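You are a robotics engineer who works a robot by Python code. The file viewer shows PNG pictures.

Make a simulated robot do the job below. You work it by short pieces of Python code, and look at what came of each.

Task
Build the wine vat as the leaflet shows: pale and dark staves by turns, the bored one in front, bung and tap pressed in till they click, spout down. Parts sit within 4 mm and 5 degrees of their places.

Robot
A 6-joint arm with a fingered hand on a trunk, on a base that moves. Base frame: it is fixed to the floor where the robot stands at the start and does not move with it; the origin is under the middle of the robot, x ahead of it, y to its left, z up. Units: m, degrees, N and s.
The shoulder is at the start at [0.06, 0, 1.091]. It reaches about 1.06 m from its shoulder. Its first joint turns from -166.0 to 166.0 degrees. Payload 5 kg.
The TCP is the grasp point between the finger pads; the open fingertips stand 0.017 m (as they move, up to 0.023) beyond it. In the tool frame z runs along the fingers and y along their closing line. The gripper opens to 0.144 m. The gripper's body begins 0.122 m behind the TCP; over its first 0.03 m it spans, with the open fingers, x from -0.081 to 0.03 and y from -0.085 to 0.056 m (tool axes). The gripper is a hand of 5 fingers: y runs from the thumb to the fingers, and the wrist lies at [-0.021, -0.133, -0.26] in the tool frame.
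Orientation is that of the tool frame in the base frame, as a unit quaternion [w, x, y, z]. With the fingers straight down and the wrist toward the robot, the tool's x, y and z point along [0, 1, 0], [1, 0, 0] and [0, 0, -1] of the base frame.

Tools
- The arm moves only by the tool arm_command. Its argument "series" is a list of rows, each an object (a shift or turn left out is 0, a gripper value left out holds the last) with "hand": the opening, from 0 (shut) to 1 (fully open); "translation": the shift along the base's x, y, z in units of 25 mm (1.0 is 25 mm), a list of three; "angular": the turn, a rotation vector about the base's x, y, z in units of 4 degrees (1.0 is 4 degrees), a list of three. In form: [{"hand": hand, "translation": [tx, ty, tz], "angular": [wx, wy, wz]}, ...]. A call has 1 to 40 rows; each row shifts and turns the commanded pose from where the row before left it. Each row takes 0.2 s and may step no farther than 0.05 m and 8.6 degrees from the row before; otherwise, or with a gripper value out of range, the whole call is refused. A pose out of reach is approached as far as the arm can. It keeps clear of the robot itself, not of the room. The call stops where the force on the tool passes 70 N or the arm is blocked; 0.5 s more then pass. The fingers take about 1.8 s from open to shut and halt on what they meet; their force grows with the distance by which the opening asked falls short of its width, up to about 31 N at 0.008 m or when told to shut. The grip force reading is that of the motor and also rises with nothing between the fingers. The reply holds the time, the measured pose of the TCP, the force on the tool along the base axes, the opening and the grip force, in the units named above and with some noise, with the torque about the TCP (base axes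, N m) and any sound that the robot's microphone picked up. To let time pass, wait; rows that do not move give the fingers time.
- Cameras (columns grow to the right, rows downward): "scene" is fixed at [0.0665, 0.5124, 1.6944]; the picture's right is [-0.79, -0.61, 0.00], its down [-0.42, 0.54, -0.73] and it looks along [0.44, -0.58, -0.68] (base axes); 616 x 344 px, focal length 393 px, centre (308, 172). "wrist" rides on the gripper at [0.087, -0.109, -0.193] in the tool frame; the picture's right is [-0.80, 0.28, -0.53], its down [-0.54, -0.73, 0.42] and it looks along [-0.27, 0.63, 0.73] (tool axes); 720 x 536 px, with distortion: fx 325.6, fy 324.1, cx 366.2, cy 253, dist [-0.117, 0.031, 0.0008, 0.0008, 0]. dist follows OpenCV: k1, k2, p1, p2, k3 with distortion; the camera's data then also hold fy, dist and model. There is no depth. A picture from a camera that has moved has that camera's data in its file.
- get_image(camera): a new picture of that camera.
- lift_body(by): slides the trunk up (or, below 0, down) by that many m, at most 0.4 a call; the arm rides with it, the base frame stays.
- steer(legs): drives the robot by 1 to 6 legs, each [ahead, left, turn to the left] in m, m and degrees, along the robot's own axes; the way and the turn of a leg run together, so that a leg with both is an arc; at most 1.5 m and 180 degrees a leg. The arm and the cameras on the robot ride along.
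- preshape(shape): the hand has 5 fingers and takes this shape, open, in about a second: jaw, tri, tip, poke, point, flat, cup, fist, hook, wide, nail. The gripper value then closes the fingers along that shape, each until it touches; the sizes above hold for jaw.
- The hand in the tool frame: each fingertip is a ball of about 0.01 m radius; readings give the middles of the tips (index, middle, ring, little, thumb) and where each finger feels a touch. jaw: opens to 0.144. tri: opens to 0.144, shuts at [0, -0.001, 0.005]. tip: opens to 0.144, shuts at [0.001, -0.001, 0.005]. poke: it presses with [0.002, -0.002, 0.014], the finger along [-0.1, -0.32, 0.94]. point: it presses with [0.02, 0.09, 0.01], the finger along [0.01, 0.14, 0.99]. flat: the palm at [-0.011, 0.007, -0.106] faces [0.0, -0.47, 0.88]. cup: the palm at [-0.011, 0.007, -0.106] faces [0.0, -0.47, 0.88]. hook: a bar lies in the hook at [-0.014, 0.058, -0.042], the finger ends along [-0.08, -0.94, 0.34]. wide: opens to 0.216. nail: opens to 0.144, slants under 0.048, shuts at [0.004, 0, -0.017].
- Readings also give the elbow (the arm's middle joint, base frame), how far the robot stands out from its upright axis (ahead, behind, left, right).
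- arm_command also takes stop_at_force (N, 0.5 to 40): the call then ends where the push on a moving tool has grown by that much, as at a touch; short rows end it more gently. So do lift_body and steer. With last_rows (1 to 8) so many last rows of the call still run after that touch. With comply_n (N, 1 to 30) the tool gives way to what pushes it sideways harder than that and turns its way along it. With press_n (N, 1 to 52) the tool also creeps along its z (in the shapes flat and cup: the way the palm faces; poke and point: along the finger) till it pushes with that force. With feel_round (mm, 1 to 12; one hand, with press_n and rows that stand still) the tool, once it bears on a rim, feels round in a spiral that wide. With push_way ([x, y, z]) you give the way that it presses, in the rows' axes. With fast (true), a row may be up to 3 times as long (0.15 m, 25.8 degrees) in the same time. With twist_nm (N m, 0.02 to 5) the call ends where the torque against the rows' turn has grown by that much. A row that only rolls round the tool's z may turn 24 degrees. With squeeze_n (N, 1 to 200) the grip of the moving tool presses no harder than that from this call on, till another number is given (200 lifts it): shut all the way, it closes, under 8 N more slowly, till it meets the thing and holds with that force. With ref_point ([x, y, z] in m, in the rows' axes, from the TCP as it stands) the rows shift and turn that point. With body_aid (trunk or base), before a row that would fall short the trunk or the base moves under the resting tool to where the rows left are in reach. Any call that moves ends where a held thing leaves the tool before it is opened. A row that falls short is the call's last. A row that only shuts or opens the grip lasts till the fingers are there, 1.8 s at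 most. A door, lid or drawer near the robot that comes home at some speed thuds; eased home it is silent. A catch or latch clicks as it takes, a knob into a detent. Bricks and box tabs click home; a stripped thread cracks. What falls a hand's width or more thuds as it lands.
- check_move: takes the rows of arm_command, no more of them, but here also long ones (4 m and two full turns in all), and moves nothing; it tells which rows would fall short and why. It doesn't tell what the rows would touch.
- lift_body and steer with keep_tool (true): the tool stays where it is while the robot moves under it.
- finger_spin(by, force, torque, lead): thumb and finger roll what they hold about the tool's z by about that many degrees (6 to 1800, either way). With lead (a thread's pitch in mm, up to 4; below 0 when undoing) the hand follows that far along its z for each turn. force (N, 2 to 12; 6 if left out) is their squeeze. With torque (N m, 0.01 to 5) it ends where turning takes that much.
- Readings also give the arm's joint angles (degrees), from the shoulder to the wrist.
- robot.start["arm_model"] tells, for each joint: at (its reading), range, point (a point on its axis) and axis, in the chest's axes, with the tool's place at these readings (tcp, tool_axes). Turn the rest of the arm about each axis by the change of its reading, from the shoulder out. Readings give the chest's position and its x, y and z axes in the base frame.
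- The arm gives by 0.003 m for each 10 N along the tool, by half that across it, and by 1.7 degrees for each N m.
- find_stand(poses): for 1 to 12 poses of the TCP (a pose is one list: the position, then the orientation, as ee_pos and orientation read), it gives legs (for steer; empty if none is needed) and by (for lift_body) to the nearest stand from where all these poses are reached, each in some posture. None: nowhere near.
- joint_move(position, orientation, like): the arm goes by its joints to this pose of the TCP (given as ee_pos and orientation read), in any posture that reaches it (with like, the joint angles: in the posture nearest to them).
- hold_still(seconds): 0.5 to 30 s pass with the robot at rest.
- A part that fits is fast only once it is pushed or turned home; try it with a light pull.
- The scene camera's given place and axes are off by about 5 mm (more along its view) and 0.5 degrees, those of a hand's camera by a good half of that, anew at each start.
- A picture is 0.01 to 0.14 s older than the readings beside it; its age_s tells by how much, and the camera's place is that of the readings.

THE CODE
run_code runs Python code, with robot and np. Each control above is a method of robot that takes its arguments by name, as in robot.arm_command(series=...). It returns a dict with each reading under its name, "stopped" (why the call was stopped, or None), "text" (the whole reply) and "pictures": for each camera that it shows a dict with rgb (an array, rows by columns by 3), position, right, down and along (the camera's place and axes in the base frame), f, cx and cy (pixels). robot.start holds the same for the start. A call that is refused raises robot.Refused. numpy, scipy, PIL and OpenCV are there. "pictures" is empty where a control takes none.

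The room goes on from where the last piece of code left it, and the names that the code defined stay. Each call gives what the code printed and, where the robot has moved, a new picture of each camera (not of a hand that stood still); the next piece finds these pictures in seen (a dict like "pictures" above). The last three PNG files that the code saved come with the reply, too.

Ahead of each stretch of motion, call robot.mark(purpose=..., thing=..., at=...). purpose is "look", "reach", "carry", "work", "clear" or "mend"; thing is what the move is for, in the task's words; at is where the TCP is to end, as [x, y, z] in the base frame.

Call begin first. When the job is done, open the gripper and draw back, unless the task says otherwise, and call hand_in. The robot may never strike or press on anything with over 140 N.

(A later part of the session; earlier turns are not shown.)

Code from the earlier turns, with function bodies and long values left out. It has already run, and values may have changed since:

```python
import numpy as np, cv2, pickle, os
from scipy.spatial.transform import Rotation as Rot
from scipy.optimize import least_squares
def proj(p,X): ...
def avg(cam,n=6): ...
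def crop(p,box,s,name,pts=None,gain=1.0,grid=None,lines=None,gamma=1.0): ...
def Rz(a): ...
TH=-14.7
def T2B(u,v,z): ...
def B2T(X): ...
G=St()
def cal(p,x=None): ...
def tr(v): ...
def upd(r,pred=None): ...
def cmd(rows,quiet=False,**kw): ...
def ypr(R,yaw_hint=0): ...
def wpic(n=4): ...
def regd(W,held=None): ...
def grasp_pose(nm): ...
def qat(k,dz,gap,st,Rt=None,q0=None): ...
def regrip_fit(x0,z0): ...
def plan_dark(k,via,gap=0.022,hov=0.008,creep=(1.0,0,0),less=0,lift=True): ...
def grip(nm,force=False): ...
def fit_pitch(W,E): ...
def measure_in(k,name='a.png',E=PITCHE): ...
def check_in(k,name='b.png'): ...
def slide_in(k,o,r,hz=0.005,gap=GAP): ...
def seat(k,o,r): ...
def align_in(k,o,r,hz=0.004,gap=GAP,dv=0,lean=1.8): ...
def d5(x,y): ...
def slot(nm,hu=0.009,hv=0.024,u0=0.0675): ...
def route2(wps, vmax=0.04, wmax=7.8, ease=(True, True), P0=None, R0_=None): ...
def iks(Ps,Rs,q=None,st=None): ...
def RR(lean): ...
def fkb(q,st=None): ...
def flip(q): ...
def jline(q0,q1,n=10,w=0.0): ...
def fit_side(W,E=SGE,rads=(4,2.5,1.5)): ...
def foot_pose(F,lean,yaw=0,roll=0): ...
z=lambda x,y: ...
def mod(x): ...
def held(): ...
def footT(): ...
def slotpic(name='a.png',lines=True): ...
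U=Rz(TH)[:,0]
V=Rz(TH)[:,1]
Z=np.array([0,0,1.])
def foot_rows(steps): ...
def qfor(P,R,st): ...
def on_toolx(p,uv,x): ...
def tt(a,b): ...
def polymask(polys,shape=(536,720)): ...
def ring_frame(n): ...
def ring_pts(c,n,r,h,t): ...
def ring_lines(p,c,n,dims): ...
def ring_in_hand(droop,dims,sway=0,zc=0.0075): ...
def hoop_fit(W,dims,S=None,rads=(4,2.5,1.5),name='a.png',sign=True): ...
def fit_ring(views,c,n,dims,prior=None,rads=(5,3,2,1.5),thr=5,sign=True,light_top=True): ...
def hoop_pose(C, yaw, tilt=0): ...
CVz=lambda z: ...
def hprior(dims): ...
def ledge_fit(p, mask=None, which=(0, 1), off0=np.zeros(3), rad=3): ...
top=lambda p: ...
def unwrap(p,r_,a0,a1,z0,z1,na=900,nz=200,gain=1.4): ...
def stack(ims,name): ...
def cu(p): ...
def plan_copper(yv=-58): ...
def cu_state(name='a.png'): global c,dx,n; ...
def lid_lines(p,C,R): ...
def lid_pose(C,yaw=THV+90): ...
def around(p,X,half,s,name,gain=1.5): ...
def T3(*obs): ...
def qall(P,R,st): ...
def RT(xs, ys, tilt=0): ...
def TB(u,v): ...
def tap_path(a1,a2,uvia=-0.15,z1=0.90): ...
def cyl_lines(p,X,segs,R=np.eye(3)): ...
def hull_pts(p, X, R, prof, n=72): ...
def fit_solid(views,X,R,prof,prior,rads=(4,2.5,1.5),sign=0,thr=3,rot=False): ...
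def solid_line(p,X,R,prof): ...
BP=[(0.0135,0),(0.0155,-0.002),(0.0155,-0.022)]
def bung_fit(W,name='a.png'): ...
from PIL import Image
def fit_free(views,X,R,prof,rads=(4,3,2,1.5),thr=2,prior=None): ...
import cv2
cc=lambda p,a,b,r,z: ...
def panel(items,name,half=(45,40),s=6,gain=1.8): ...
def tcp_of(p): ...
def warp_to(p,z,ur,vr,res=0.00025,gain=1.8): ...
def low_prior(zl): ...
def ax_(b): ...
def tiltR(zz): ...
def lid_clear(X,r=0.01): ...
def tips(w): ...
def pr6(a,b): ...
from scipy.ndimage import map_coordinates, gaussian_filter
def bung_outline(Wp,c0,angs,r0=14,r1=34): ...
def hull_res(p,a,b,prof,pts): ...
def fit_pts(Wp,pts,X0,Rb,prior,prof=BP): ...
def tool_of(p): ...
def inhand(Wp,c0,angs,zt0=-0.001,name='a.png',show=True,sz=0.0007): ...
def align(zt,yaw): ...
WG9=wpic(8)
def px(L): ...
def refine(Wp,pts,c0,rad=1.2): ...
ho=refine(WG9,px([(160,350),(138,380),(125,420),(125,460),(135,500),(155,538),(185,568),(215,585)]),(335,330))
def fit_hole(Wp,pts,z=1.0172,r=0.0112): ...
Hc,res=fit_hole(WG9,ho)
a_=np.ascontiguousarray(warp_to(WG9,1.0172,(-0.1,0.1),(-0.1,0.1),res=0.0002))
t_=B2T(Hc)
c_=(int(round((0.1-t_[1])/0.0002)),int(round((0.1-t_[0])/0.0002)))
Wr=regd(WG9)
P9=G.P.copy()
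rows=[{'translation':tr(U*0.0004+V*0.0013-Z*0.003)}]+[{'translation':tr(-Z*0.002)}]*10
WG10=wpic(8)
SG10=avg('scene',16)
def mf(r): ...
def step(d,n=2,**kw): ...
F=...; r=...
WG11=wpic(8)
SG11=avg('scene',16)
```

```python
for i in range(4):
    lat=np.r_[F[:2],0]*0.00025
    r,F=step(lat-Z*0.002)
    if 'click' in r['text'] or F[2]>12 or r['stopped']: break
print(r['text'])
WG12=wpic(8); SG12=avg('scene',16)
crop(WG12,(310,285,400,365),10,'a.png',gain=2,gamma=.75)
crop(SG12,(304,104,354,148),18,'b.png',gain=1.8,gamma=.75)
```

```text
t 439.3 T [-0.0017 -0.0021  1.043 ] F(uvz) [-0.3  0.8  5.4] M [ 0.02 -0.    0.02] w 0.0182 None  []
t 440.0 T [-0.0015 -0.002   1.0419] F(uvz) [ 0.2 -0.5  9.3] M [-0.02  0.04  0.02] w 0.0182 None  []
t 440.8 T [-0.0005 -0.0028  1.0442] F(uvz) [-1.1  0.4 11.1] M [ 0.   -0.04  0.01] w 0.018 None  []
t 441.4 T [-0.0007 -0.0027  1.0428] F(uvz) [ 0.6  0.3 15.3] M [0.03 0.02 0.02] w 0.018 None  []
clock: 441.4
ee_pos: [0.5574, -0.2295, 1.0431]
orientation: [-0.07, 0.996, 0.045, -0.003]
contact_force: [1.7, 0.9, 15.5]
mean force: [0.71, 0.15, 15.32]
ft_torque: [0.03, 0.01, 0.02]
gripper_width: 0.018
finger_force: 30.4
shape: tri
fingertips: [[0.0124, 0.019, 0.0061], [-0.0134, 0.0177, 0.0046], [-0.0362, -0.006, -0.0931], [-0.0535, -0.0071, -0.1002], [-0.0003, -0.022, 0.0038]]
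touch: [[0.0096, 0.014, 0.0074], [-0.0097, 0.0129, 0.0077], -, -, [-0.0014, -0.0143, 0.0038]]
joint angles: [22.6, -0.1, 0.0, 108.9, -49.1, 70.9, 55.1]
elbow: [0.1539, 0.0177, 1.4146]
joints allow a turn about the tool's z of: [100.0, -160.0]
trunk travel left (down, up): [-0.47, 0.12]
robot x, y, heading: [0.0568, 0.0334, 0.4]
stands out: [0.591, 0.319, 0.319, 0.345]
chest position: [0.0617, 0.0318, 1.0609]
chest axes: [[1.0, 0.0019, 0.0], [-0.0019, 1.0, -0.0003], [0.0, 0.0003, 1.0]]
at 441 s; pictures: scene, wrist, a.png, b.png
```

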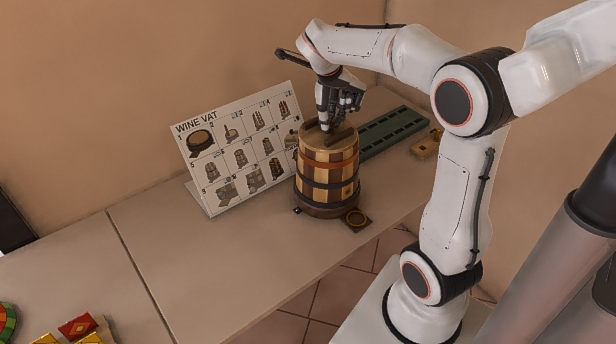

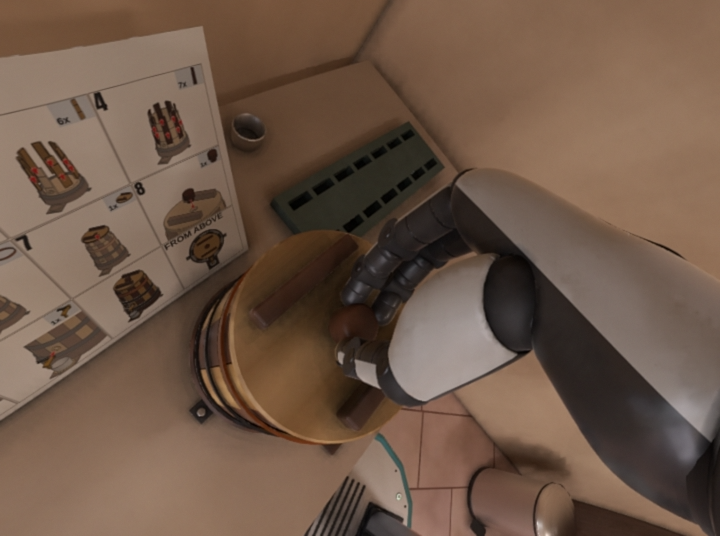

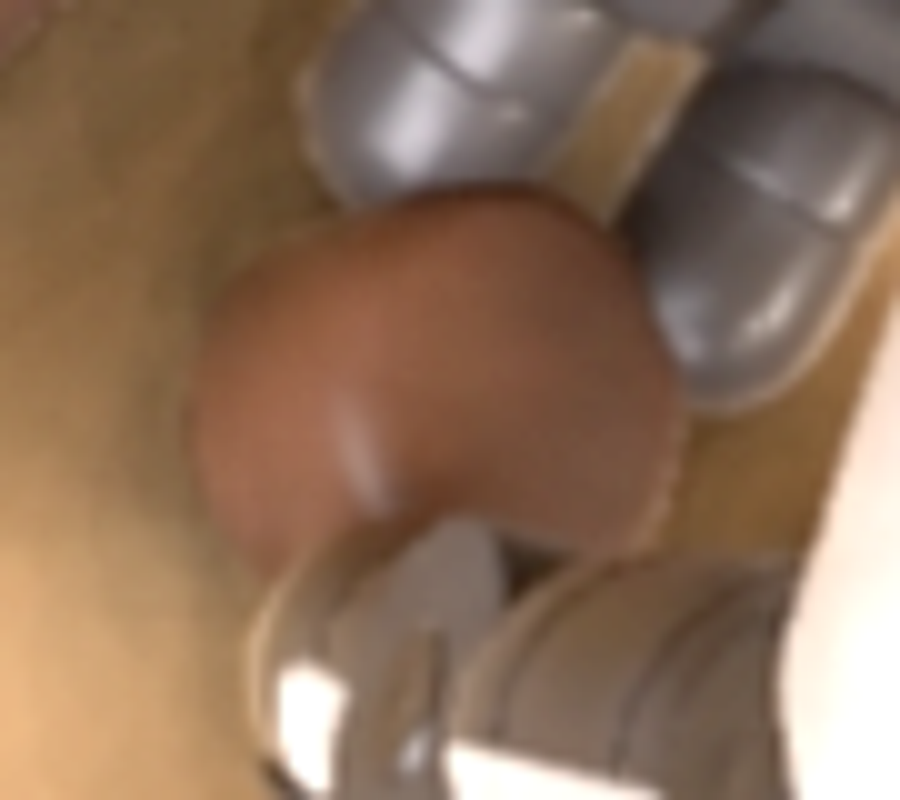

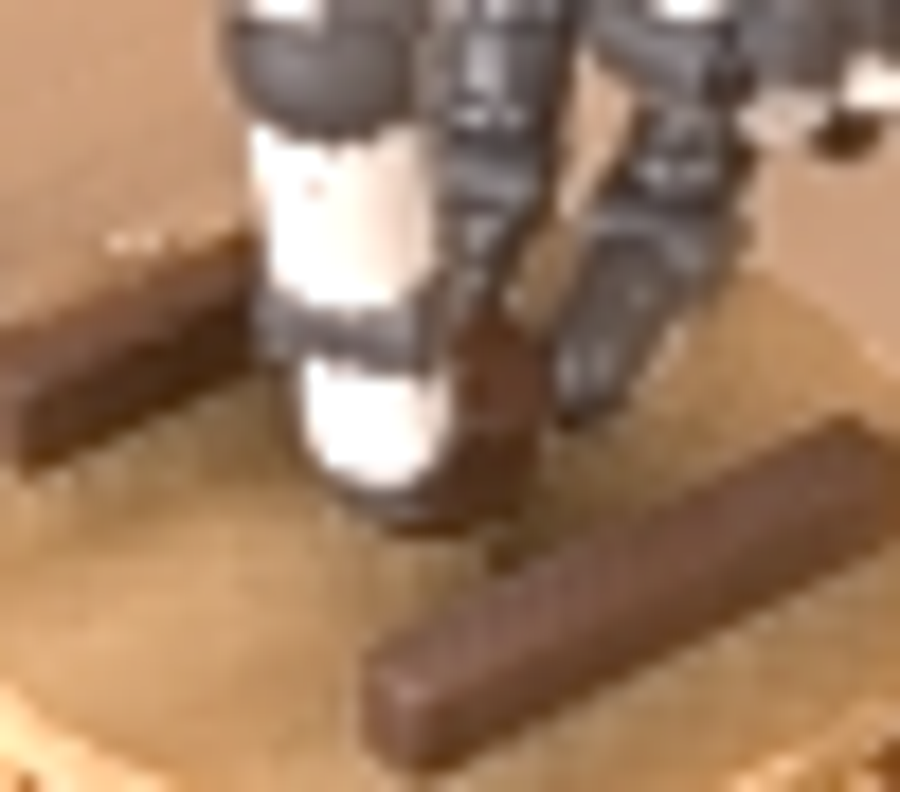

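```python
for i in range(4):
    lat=np.r_[F[:2],0]*0.0002
    r,F=step(lat-Z*0.002,n=1)
    print(np.round(r['ee_pos'],4))
    if 'click' in r['text'] or F[2]>30 or r['stopped']: break
print(r['text'])
WG13=wpic(4); SG13=avg('scene',8)
crop(WG13,(310,285,400,365),10,'a.png',gain=2,gamma=.75)
crop(SG13,(304,104,354,148),18,'b.png',gain=1.8,gamma=.75)
```

```text
t 441.9 T [-0.0008 -0.0021  1.0417] F(uvz) [-1.2 -0.4 16.8] M [-0.04  0.02  0.01] w 0.0181 None  []
[ 0.5575 -0.2276  1.0428]
t 442.4 T [-0.0009 -0.0022  1.0407] F(uvz) [ 0.3  1.1 20.2] M [-0.05  0.02 -0.03] w 0.0187 None  []
[ 0.5577 -0.2289  1.0425]
t 442.9 T [-0.0006 -0.0021  1.0399] F(uvz) [-1.  -0.2 22.9] M [-0.07  0.02 -0.04] w 0.0201 None  []
[ 0.5588 -0.2293  1.0407]
t 443.4 T [-0.0006 -0.0022  1.0392] F(uvz) [-1.9 -1.  24.9] M [-0.08  0.01 -0.03] w 0.0201 None  []
[ 0.5588 -0.2292  1.0403]
clock: 443.4
ee_pos: [0.5588, -0.2292, 1.0403]
orientation: [-0.068, 0.997, 0.044, -0.002]
contact_force: [-2.1, -0.5, 24.9]
ft_torque: [-0.08, 0.03, -0.03]
gripper_width: 0.0201
finger_force: 31.2
shape: tri
fingertips: [[0.013, 0.0182, 0.0071], [-0.0131, 0.0179, 0.0042], [-0.0362, -0.006, -0.0931], [-0.0535, -0.0071, -0.1002], [-0.0004, -0.0226, 0.0039]]
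touch: [[0.0088, 0.0124, 0.0068], [-0.008, 0.013, 0.0099], -, -, [-0.0011, -0.0154, 0.0032]]
joint angles: [22.5, 0.0, 0.0, 109.3, -49.4, 70.3, 56.0]
elbow: [0.1558, 0.0171, 1.4168]
joints allow a turn about the tool's z of: [100.0, -160.0]
trunk travel left (down, up): [-0.47, 0.12]
robot x, y, heading: [0.0567, 0.0334, 0.4]
stands out: [0.591, 0.319, 0.319, 0.346]
chest position: [0.0612, 0.0318, 1.061]
chest axes: [[1.0, 0.0018, 0.0005], [-0.0018, 1.0, -0.0003], [-0.0005, 0.0003, 1.0]]
at 443 s; pictures: scene, wrist, a.png, b.png
```

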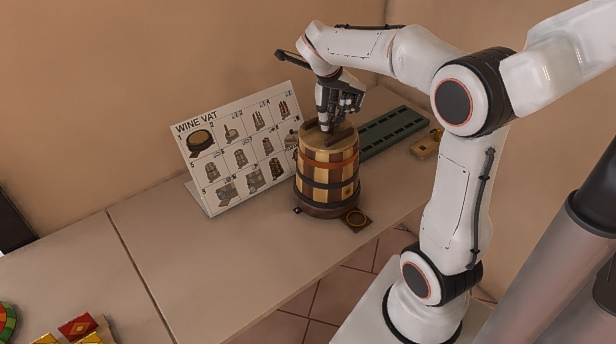

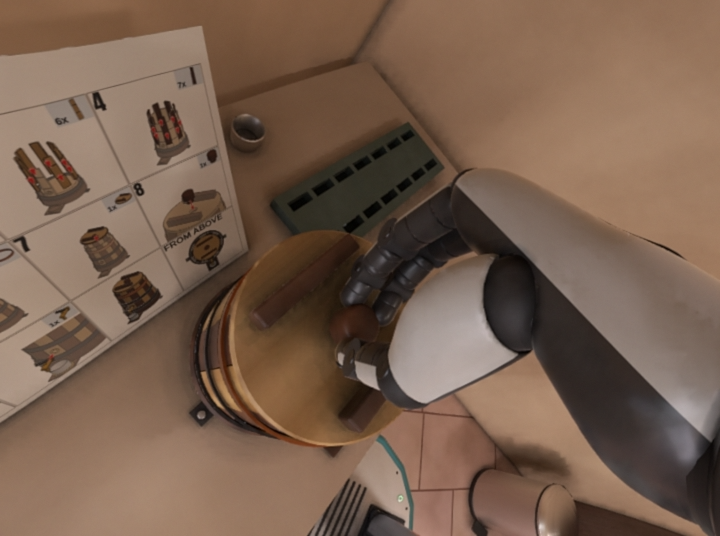

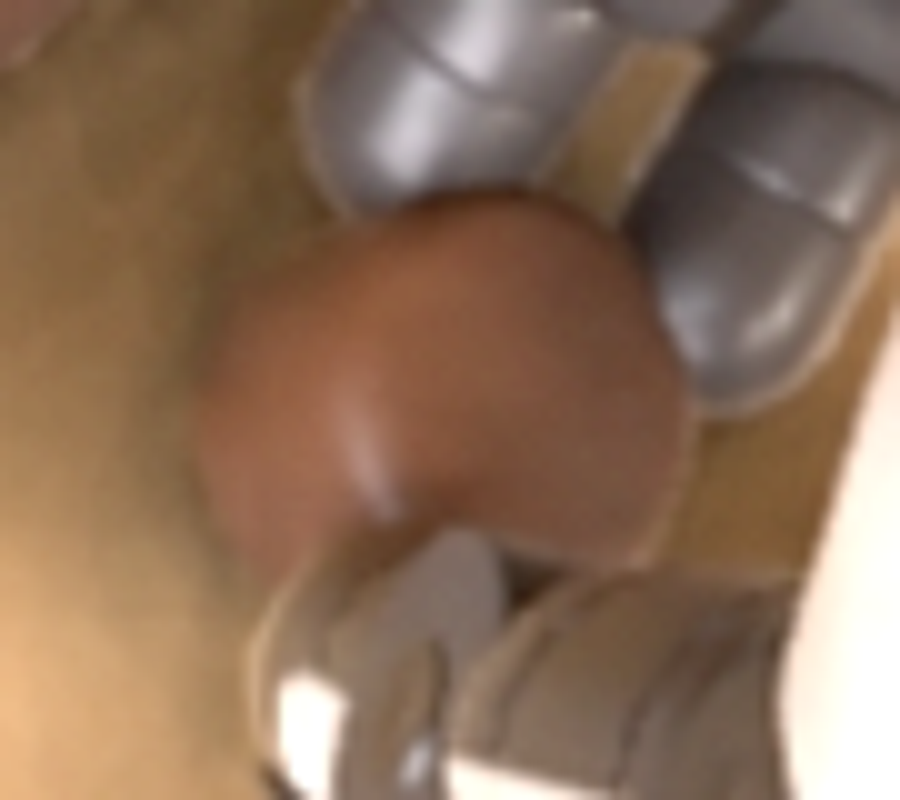

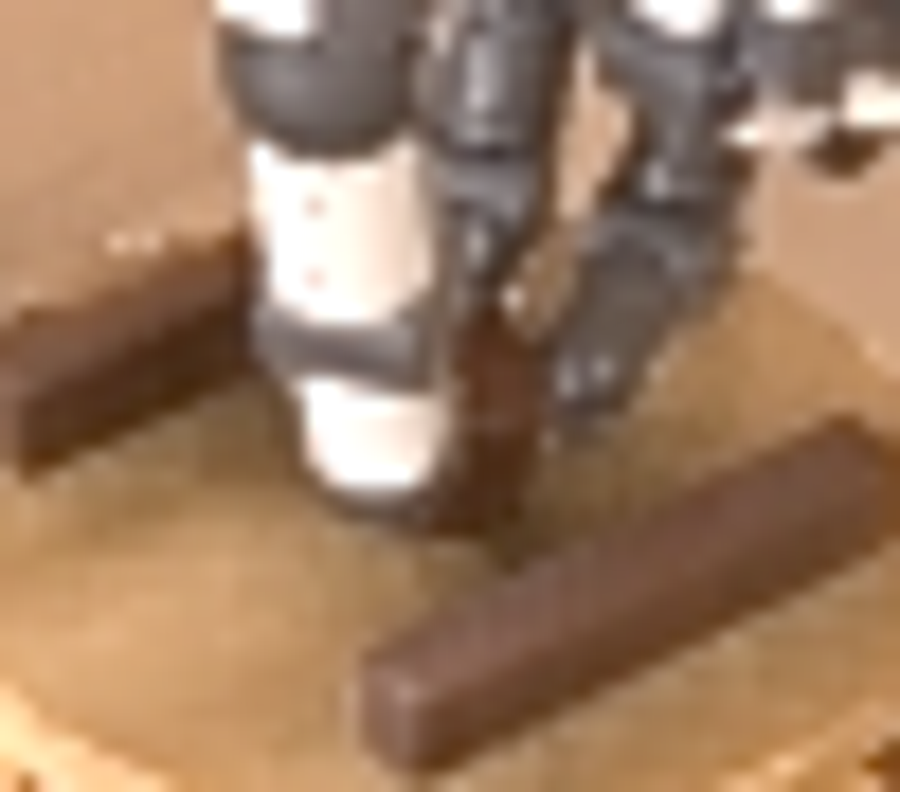

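```python
for i in range(4):
    lat=np.r_[F[:2],0]*0.0002
    r,F=step(lat-Z*0.0025,n=1)
    print(np.round(r['ee_pos'],4))
    if 'click' in r['text'] or F[2]>36 or r['stopped'] or r['ee_pos'][2]<1.035: break
print(r['text'])
WG14=wpic(4); SG14=avg('scene',8)
crop(WG14,(310,285,400,365),10,'a.png',gain=2,gamma=.75)
crop(SG14,(304,104,354,148),18,'b.png',gain=1.8,gamma=.75)
```

```text
t 443.9 T [-0.0003 -0.0035  1.0408] F(uvz) [ 0.7  0.3 27.6] M [-0.11  0.   -0.06] w 0.0206 None  []
[ 0.5579 -0.2296  1.0403]
t 444.5 T [-0.0001 -0.0035  1.0386] F(uvz) [-1.4 -0.7 30.2] M [-0.08  0.06 -0.02] w 0.0209 None  []
[ 0.5581 -0.2302  1.0387]
t 444.9 T [-0.0002 -0.0033  1.0364] F(uvz) [ 2.1  0.1 29. ] M [-0.22  0.06 -0.07] w 0.0209 None  []
[ 0.5592 -0.2298  1.0355]
t 445.4 T [ 0.0002 -0.0033  1.0347] F(uvz) [ 2.2  0.6 33.8] M [-0.22  0.05 -0.06] w 0.0215 None  []
[ 0.5584 -0.2305  1.0352]
clock: 445.4
ee_pos: [0.5584, -0.2305, 1.0352]
orientation: [-0.065, 0.997, 0.046, -0.001]
contact_force: [2.3, 0.0, 33.8]
ft_torque: [-0.2, 0.1, -0.06]
gripper_width: 0.0215
finger_force: 31.6
shape: tri
fingertips: [[0.0126, 0.0168, 0.0044], [-0.0131, 0.0155, 0.0032], [-0.0362, -0.006, -0.0931], [-0.0535, -0.0071, -0.1002], [-0.0002, -0.0251, 0.0044]]
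touch: [[0.0096, 0.0112, 0.006], [-0.0082, 0.0107, 0.0106], -, -, [0.0, -0.0164, 0.004]]
joint angles: [22.5, 0.3, 0.0, 109.8, -49.6, 69.3, 56.8]
elbow: [0.157, 0.0166, 1.4169]
joints allow a turn about the tool's z of: [110.0, -160.0]
trunk travel left (down, up): [-0.47, 0.12]
robot x, y, heading: [0.0568, 0.0334, 0.4]
stands out: [0.591, 0.319, 0.319, 0.347]
chest position: [0.0618, 0.0325, 1.0614]
chest axes: [[1.0, 0.002, 0.0006], [-0.002, 1.0, -0.0007], [-0.0006, 0.0007, 1.0]]
at 445 s; pictures: scene, wrist, a.png, b.png
```

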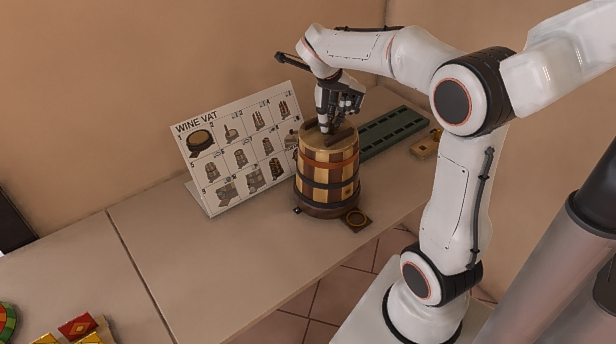

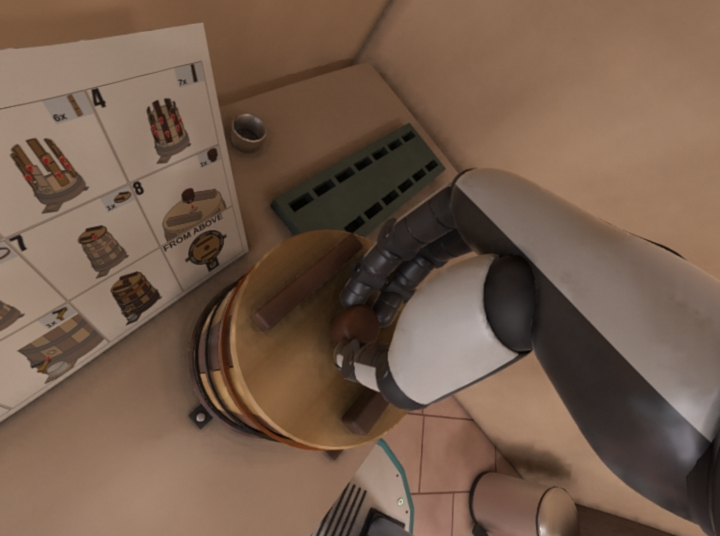

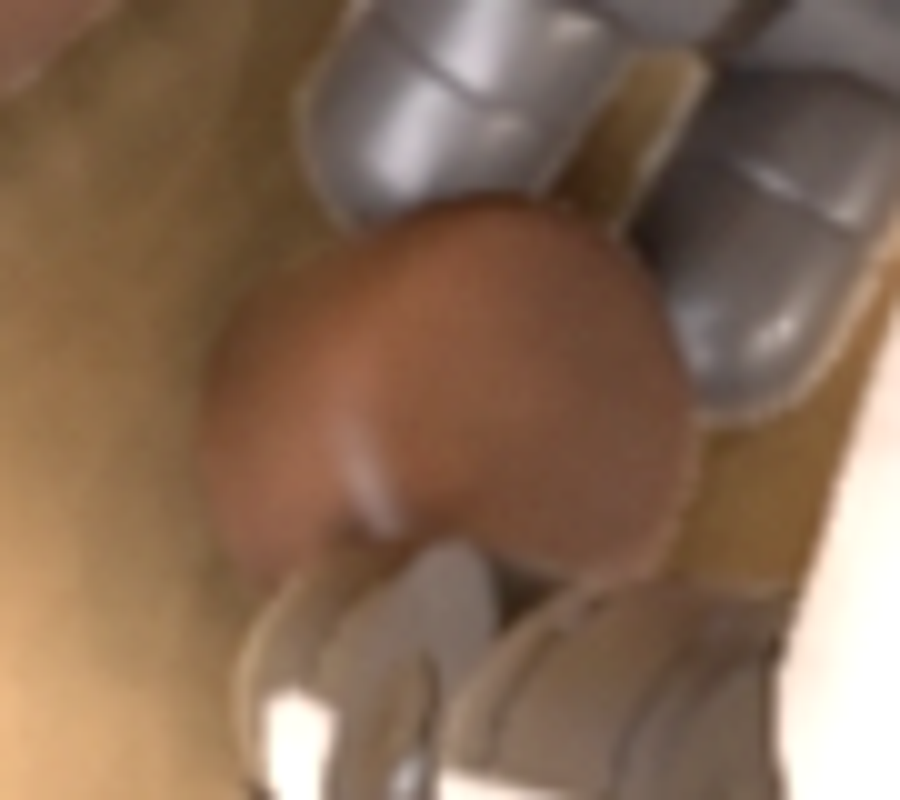

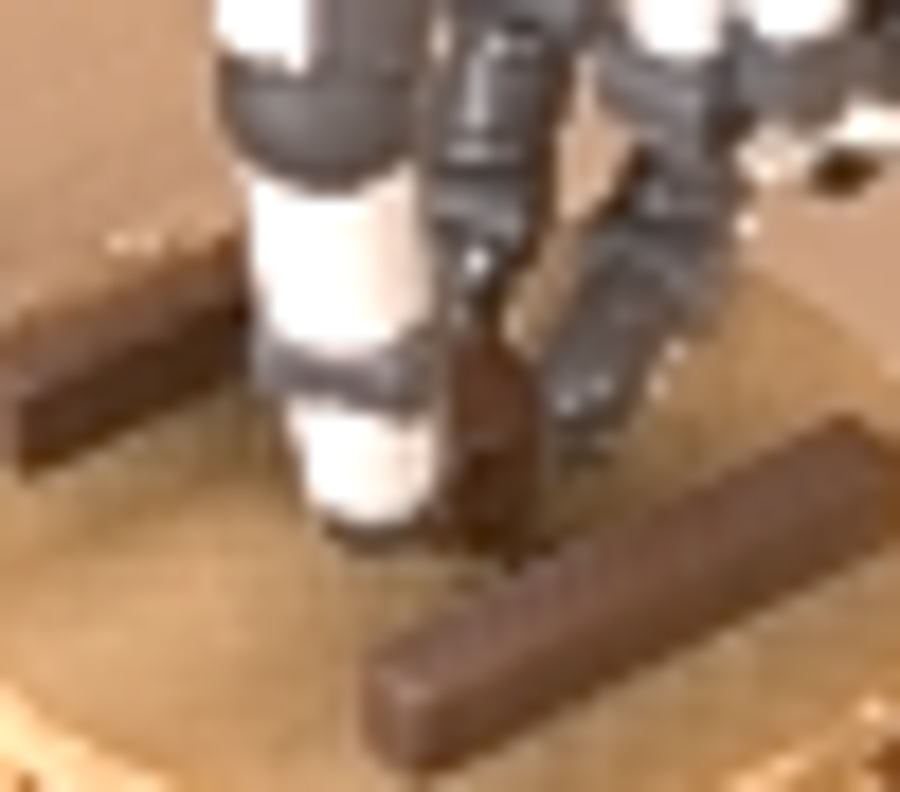

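```python
def lid_fit(Wp,X0=None,name=None):
    # lid pose from the battens' top faces and the rim
    X0=T2B(0.0007,0.0009,1.0172) if X0 is None else X0
    Rl=Rz(TH)
    segs=[]
    # back batten: top edges ; rim far side ; front batten left part
    t=np.linspace(-0.04,0.04,25)
    L=[np.c_[np.full(25,0.0547),t,np.full(25,0.018)]]; N=[np.tile([1,0,0],(25,1))]
    an=np.radians(np.arange(-45,30,3.)); L.append(np.c_[0.083*np.cos(an),0.083*np.sin(an),np.full(len(an),-0.002)]); N.append(np.c_[np.cos(an),np.sin(an),0*an])
    an=np.radians(np.arange(150,185,3.)); L.append(np.c_[0.083*np.cos(an),0.083*np.sin(an),np.full(len(an),-0.010)]); N.append(np.c_[np.cos(an),np.sin(an),0*an])
    return
def align_pics(Wa_,Wb_,Xc_,z,mask_fn,res=0.0004):
    pass
from scipy.optimize import minimize
def lid_shift(Wa_,Wb_):
    # shift of the lid in picture b relative to picture a (photometric, on batten tops and lid top)
    g=lambda p:gaussian_filter(np.log(p['rgb'].astype(float).mean(2)+5),0.8)-gaussian_filter(np.log(p['rgb'].astype(float).mean(2)+5),4)
    ga,gb=g(Wa_),g(Wb_)
    P=[]
    for u in np.arange(0.051,0.060,0.0005):
        for v in np.arange(-0.04,0.05,0.002): P.append((u,v,0.018))
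    for u in np.arange(0.036,0.044,0.0005):
        for v in np.arange(-0.03,0.05,0.002): P.append((u,v,0.018))
    for u in np.arange(0.040,0.055,0.001):
        for v in np.arange(0.044,0.058,0.0005): P.append((u,v,0.010))
    for u in np.arange(-0.058,-0.036,0.001):
        for v in np.arange(0.036,0.058,0.0005): P.append((u,v,0.010))
    P=np.array(P); X=T2B(0.0007,0.0009,1.0172)+P@Rz(TH).T
    s_=lambda g_,p,X:map_coordinates(g_,proj(cal(p),X).T[::-1],order=1)
    A=s_(ga,Wa_,X)
    s=least_squares(lambda x:s_(gb,Wb_,X+x[:3])*x[3]-A,[0,0,0,1],x_scale=[1e-3]*3+[1],diff_step=None,loss='soft_l1',f_scale=0.02)
    return s.x[:3]
def head_fit(Wp,hp0,zlist):
    P_,R_=tcp_of(Wp); hp=refine(Wp,hp0,(354,326)); o=[]
    for zt0 in zlist:
        pr=lambda a,b:np.r_[((R_.T@(a-P_))[2]-zt0)/0.0001]
        a,b,rms=fit_pts(Wp,hp,P_+R_@np.array([0.001,-0.002,zt0]),np.eye(3),pr); o.append((a,b))
        print('  ',zt0,'tool',(R_.T@(a-P_)*1e3).round(1),'top',B2T(a).round(4),ax_(b),'neck',B2T(a-b[:,2]*0.022).round(4),round(rms,2))
    return o,hp
for nm in ('WG10','WG11','WG12','WG13','WG14'):
    Wp=globals()[nm]; print(nm,'TCP',B2T(tcp_of(Wp)[0]).round(4),'lid shift',(lid_shift(WG9,Wp)@np.c_[U,V,Z]*1e3).round(1))
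o,hp=head_fit(WG14,px([(250,580),(222,545),(205,500),(200,455),(200,410),(205,370),(222,325),(255,285),(300,260),(335,245),(470,196),(510,196),(560,208),(600,228),(655,295),(680,350),(697,430),(692,480),(678,525),(660,558)]),(-0.003,-0.001,0.001))
a,b=o[1]
crop(WG14,(310,285,400,365),10,'a.png',gain=2,gamma=.75,pts=hp,lines=[solid_line(WG14,a,b,BP)])
```

```text
WG10 TCP [-0.0009 -0.0007  1.0477] lid shift [ 0.5  1.5 -1.9]
WG11 TCP [-0.002  -0.0016  1.0447] lid shift [-0.2  0.5 -1.9]
WG12 TCP [-0.0007 -0.0027  1.0428] lid shift [ 0.7 -0.3 -1.8]
WG13 TCP [-0.0006 -0.0022  1.0392] lid shift [ 0.2  1.  -2.4]
WG14 TCP [ 0.0002 -0.0033  1.0347] lid shift [-0.2  0.5 -2.2]
   -0.003 tool [-1.  -2.2 -3. ] top [-0.0014 -0.0019  1.038 ] (np.float64(11.8), np.float64(-118.0)) neck [0.0007 0.0021 1.0165] 0.25
   -0.001 tool [-1.8 -1.2 -1. ] top [-0.0019 -0.0028  1.0359] (np.float64(11.3), np.float64(-120.0)) neck [0.0003 0.0009 1.0143] 0.3
   0.001 tool [-2.5 -0.2  1. ] top [-0.0022 -0.0038  1.0338] (np.float64(10.9), np.float64(-120.0)) neck [-0.0001 -0.0002  1.0122] 0.44
at 445 s; pictures: a.png
```

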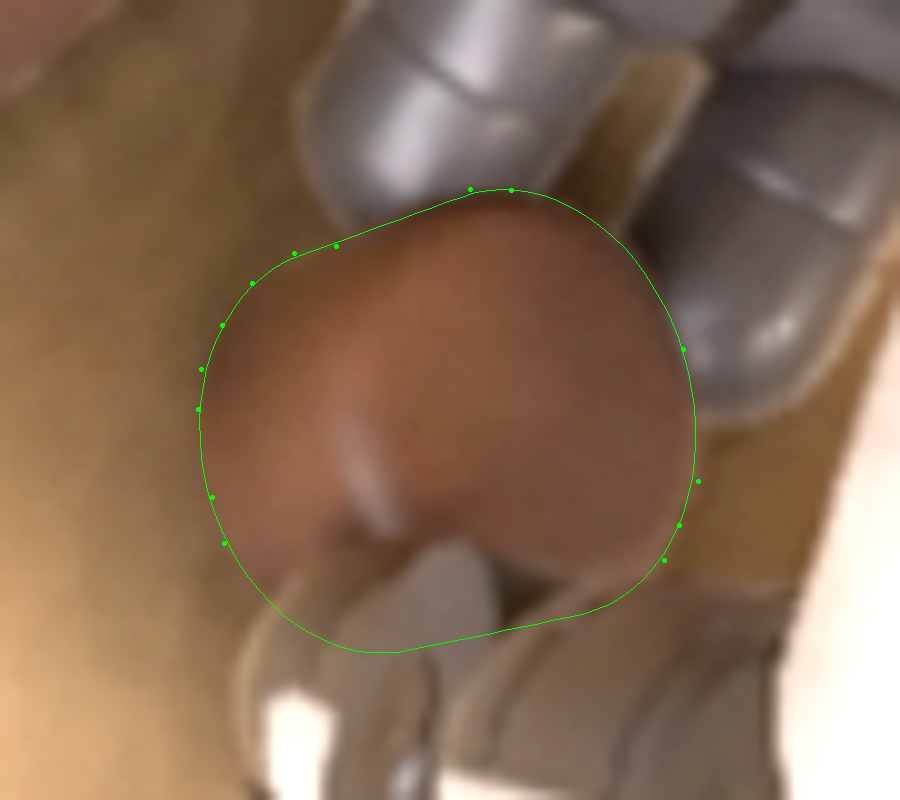

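```python
def turn_about(piv,az,deg,extra=np.zeros(3),n=2,still=1,**kw):
    d_=np.cos(np.radians(az))*U+np.sin(np.radians(az))*V; rv=np.cross(Z,d_)*deg
    dP=(Rot.from_rotvec(np.radians(rv)).as_matrix()-np.eye(3))@(G.P-piv)+extra
    r=cmd([{'translation':tr(dP/n),'angular':[float(x) for x in rv/4/n]}]*n+[{}]*still,quiet=True,**kw)
    F=mf(r); print('t',r['clock'],'T',B2T(np.array(r['ee_pos'])).round(4),'F(uvz)',(F@np.c_[U,V,Z]).round(1),'M',(np.array(r['ft_torque'])@np.c_[U,V,Z]).round(2),'w',r['gripper_width'],r['stopped'],[l for l in r['text'].split('\n') if 'sound' in l or 'click' in l or 'hear' in l])
    return r,F
piv=T2B(-0.006,-0.009,1.015)
for i in range(2):
    r,F=turn_about(piv,58,4)
    if 'click' in r['text'] or r['stopped']: break
print(r['touch'],r['fingertips'])
WG15=wpic(4); SG15=avg('scene',8)
crop(WG15,(310,285,400,365),10,'a.png',gain=2,gamma=.75)
crop(SG15,(304,104,354,148),18,'b.png',gain=1.8,gamma=.75)
```

```text
t 446.2 T [ 0.0007 -0.0032  1.0347] F(uvz) [-1.6  1.4 32.8] M [-0.25 -0.02 -0.07] w 0.0215 None []
t 446.9 T [ 0.0023 -0.0003  1.0348] F(uvz) [ 0.1 -1.3 34.1] M [-0.12 -0.19 -0.09] w 0.0214 None []
[[0.0112, 0.0119, 0.0082], [-0.0079, 0.0115, 0.0085], None, None, [-0.0015, -0.017, 0.0035]] [[0.0126, 0.0168, 0.0044], [-0.0132, 0.0164, 0.0031], [-0.0362, -0.006, -0.0931], [-0.0535, -0.0071, -0.1002], [-0.0009, -0.0231, 0.0046]]
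at 447 s; pictures: scene, wrist, a.png, b.png
```

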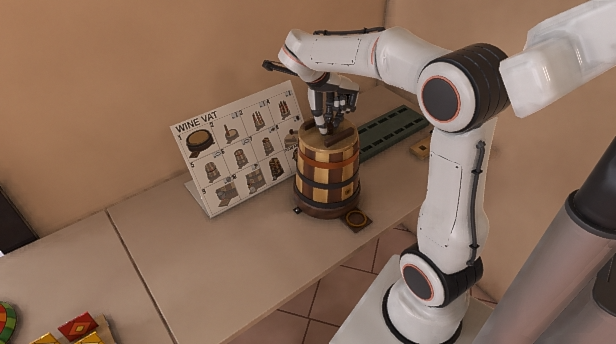

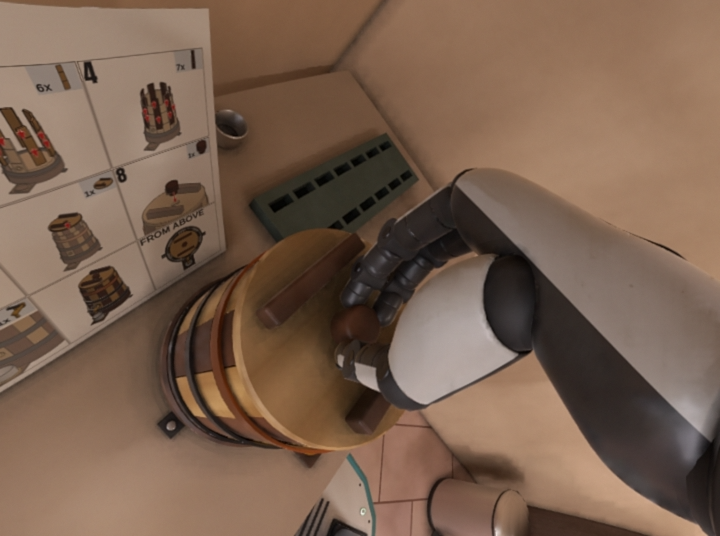

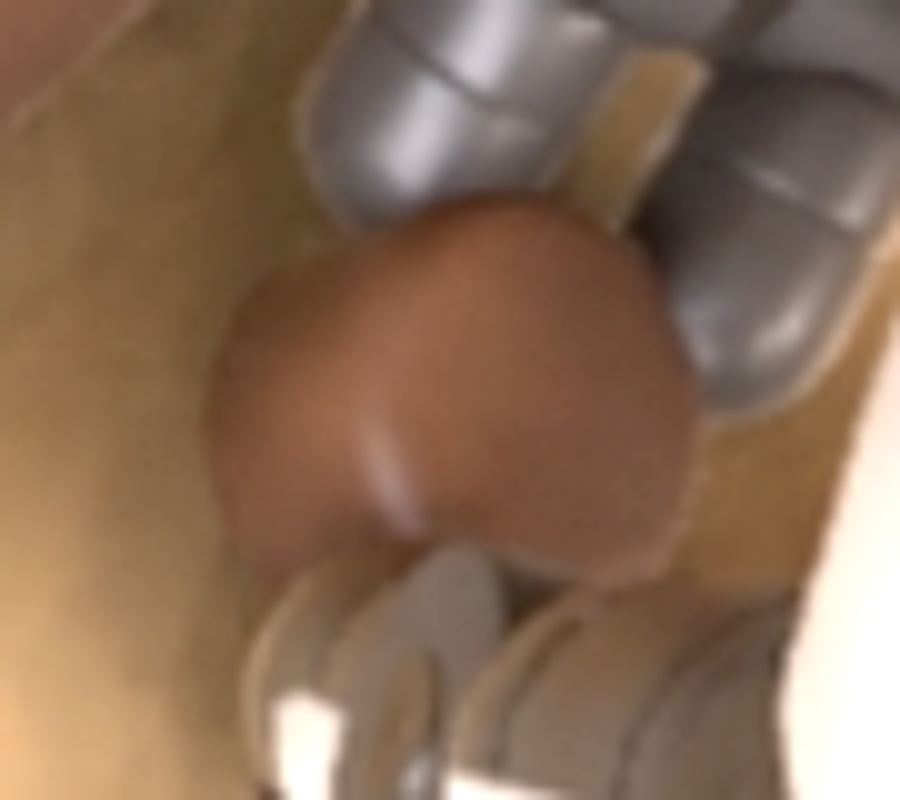

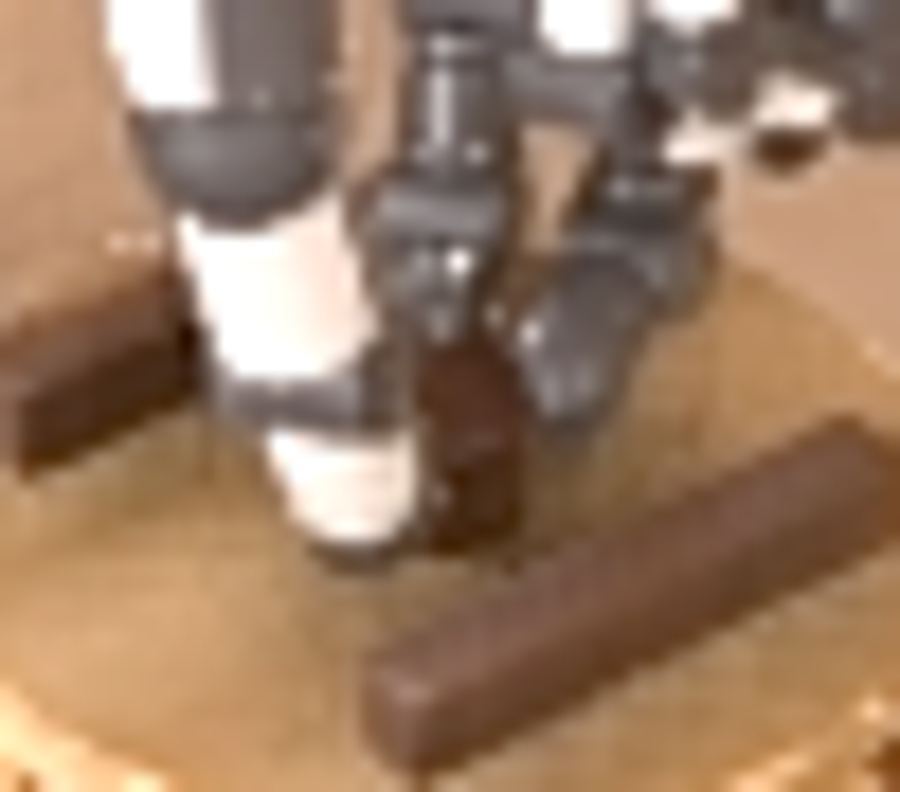

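```python
LOG=[]
_upd0=upd
def upd(r,pred=None):
    LOG.append(r['text'])
    known=('clock','ee_pos','orientation','contact_force','mean force','ft_torque','gripper_width','finger_force','shape','fingertips','touch','joint angles','elbow','joints allow','trunk travel','robot x','stands out','chest ')
    ex=[l for l in r['text'].split('\n') if l and not l.startswith(known)]
    if ex: print('   EXTRA:',ex)
    return _upd0(r,pred)
for t in np.array(G.r['fingertips'])[[0,1,4]]: print(B2T(G.P+G.R@t).round(4))
print(ypr(G.R,-70), (lid_shift(WG9,WG15)@np.c_[U,V,Z]*1e3).round(1))
r,F=turn_about(T2B(0.0005,0.001,1.03),-140,3,extra=Z*0.0085,n=3,still=2)
WG16=wpic(4); SG16=avg('scene',8)
crop(WG16,(310,285,400,365),10,'a.png',gain=2,gamma=.75)
crop(SG16,(304,104,354,148),18,'b.png',gain=1.8,gamma=.75)
```

```text
[ 0.0187 -0.0124  1.0278]
[-0.0054 -0.0207  1.0319]
[-0.0072  0.0206  1.0308]
[-70.5774   2.5588  -6.0304] [ 0.1 -0.3 -0.1]
t 448.0 T [ 0.001  -0.0009  1.0342] F(uvz) [ 1.7 -1.5 17.3] M [-0.28 -0.01 -0.05] w 0.0211 None []
at 448 s; pictures: scene, wrist, a.png, b.png
```

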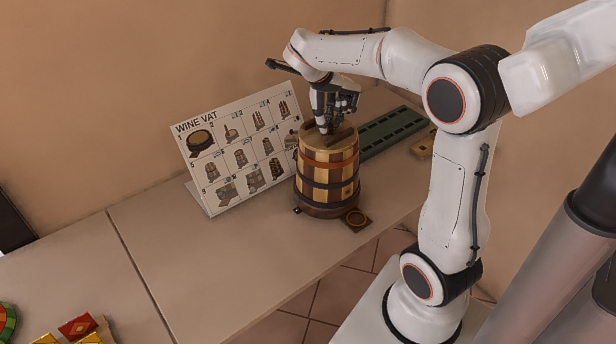

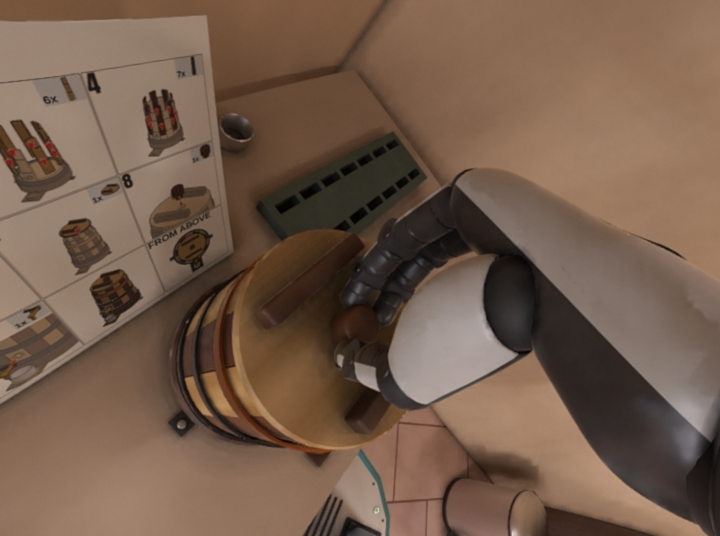

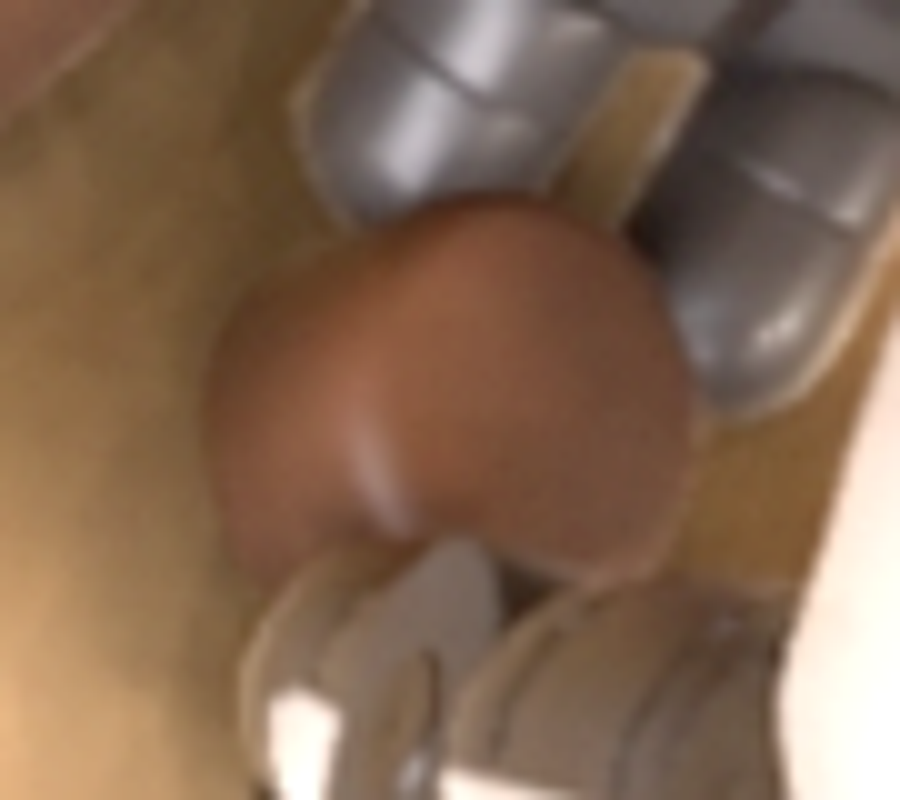

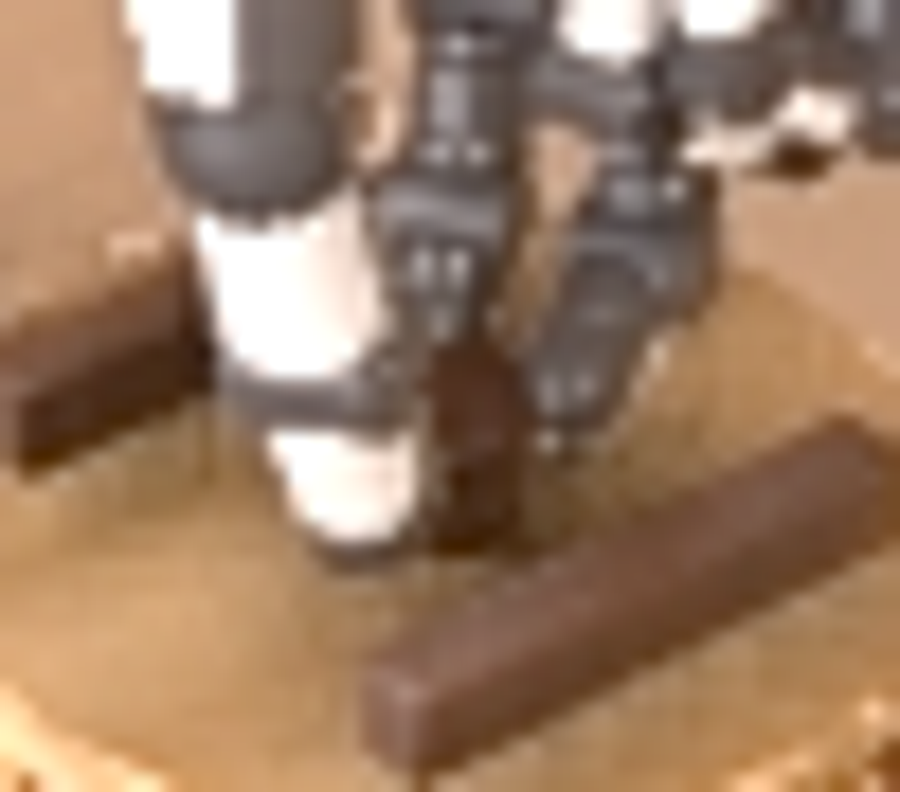

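```python
r,F=turn_about(T2B(0.0005,0.001,1.03),90,2.0,extra=Z*0.006,n=2,still=2)
for i in range(3):
    if F[2]<-1.0: break
    r,F=step(Z*0.0015+np.r_[F[:2],0]*0.0002); print(B2T(np.array(r['ee_pos'])).round(4))
WG17=wpic(4); SG17=avg('scene',8)
print((lid_shift(WG9,WG17)@np.c_[U,V,Z]*1e3).round(1))
crop(WG17,(310,285,400,365),10,'a.png',gain=2,gamma=.75)
crop(SG17,(304,104,354,148),18,'b.png',gain=1.8,gamma=.75)
```

```text
t 448.9 T [ 0.0004 -0.0001  1.0356] F(uvz) [2.4 0.1 6.6] M [-0.1  -0.08  0.02] w 0.0204 None []
t 449.6 T [0.0007 0.0001 1.0365] F(uvz) [ 2.2 -0.8  3.6] M [-0.15 -0.06 -0.01] w 0.0204 None  []
[0.0006 0.0001 1.0357]
t 450.4 T [ 0.0006 -0.0002  1.0368] F(uvz) [ 0.8 -1.3  1.8] M [-0.15 -0.08  0.01] w 0.0191 None  []
[-0.0008 -0.0006  1.0352]
t 451.2 T [ 0.0005 -0.0006  1.0373] F(uvz) [ 0.4 -0.  -0.4] M [-0.06 -0.04 -0.02] w 0.0187 None  []
[-0.0008 -0.0011  1.0357]
[-1.  -0.7  0.4]
at 451 s; pictures: scene, wrist, a.png, b.png
```

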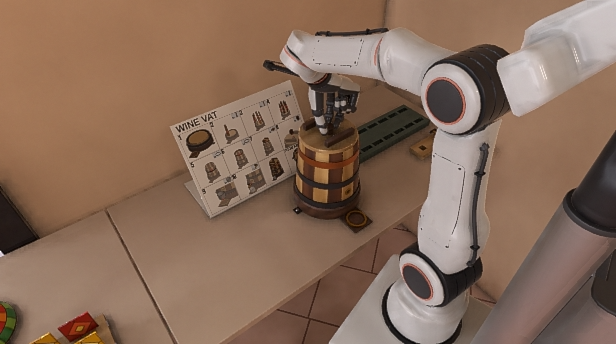

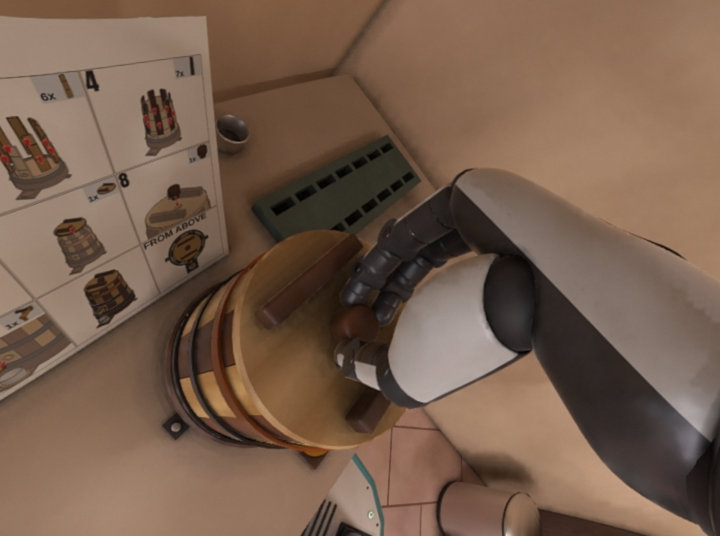

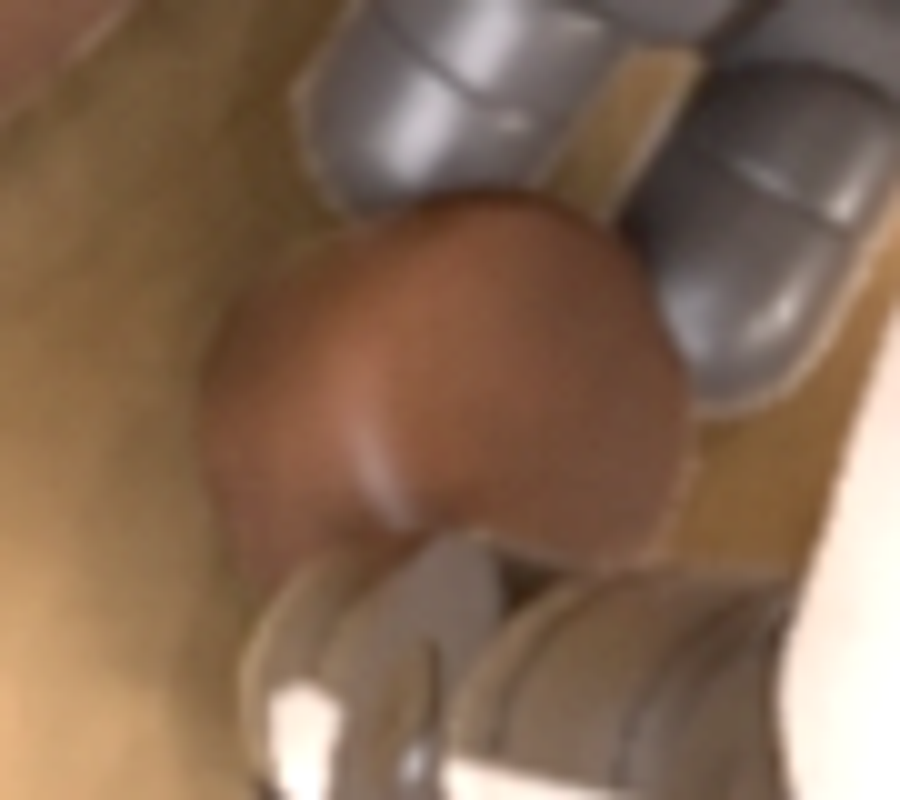

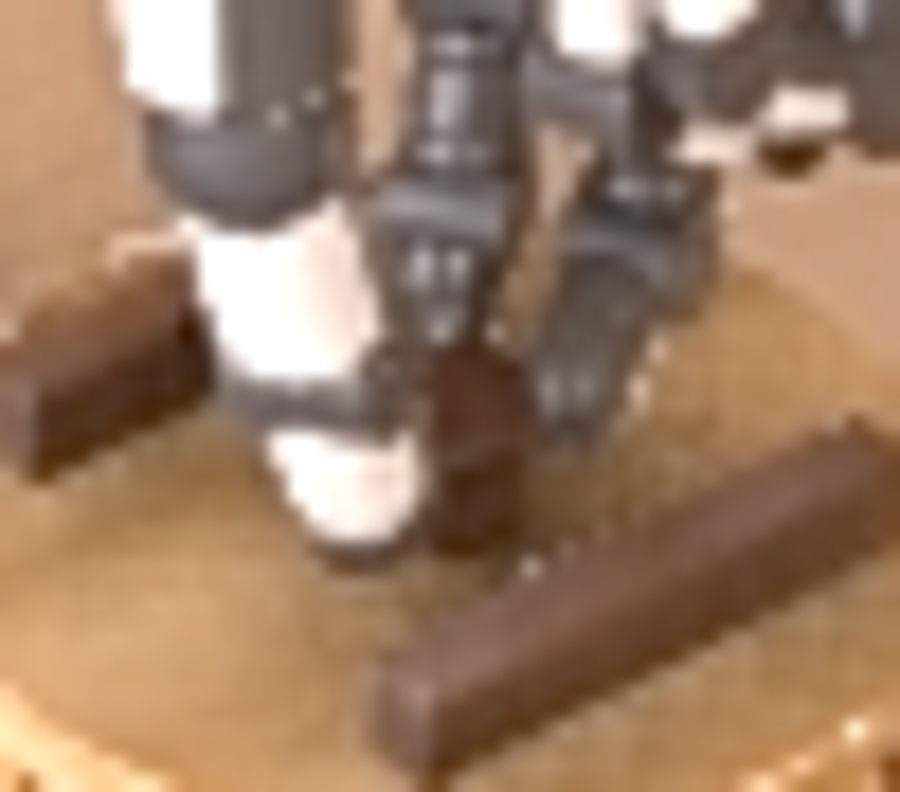

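```python
r,F=step(Z*0.003,n=3); print(B2T(np.array(r['ee_pos'])).round(4))
WG18=wpic(4); SG18=avg('scene',8)
print('lid',(lid_shift(WG9,WG18)@np.c_[U,V,Z]*1e3).round(1),'TCP',B2T(tcp_of(WG18)[0]).round(4))
def side(ps,box,s,name,gain=1.8):
    ims=[]
    for p in ps:
        a=np.clip(255*(p['rgb'].astype(float)*gain/255)**.75,0,255).astype(np.uint8)
        ims.append(np.array(Image.fromarray(a).crop(box).resize((int((box[2]-box[0])*s),int((box[3]-box[1])*s)),Image.BICUBIC)))
    Image.fromarray(np.concatenate(ims,1)).save(name)
side([WG17,WG18],(200,215,420,465),3.5,'a.png')
side([SG15,SG17,SG18],(292,104,364,170),8,'b.png')
```

```text
t 452.2 T [0.0002 0.     1.0398] F(uvz) [-0.  -0.1 -2.7] M [ 0.    0.03 -0.03] w 0.0182 None  []
[0.0003 0.0009 1.0385]
lid [-0.8 -0.7  3.6] TCP [0.0002 0.     1.0398]
at 452 s; pictures: scene, wrist, a.png, b.png
```

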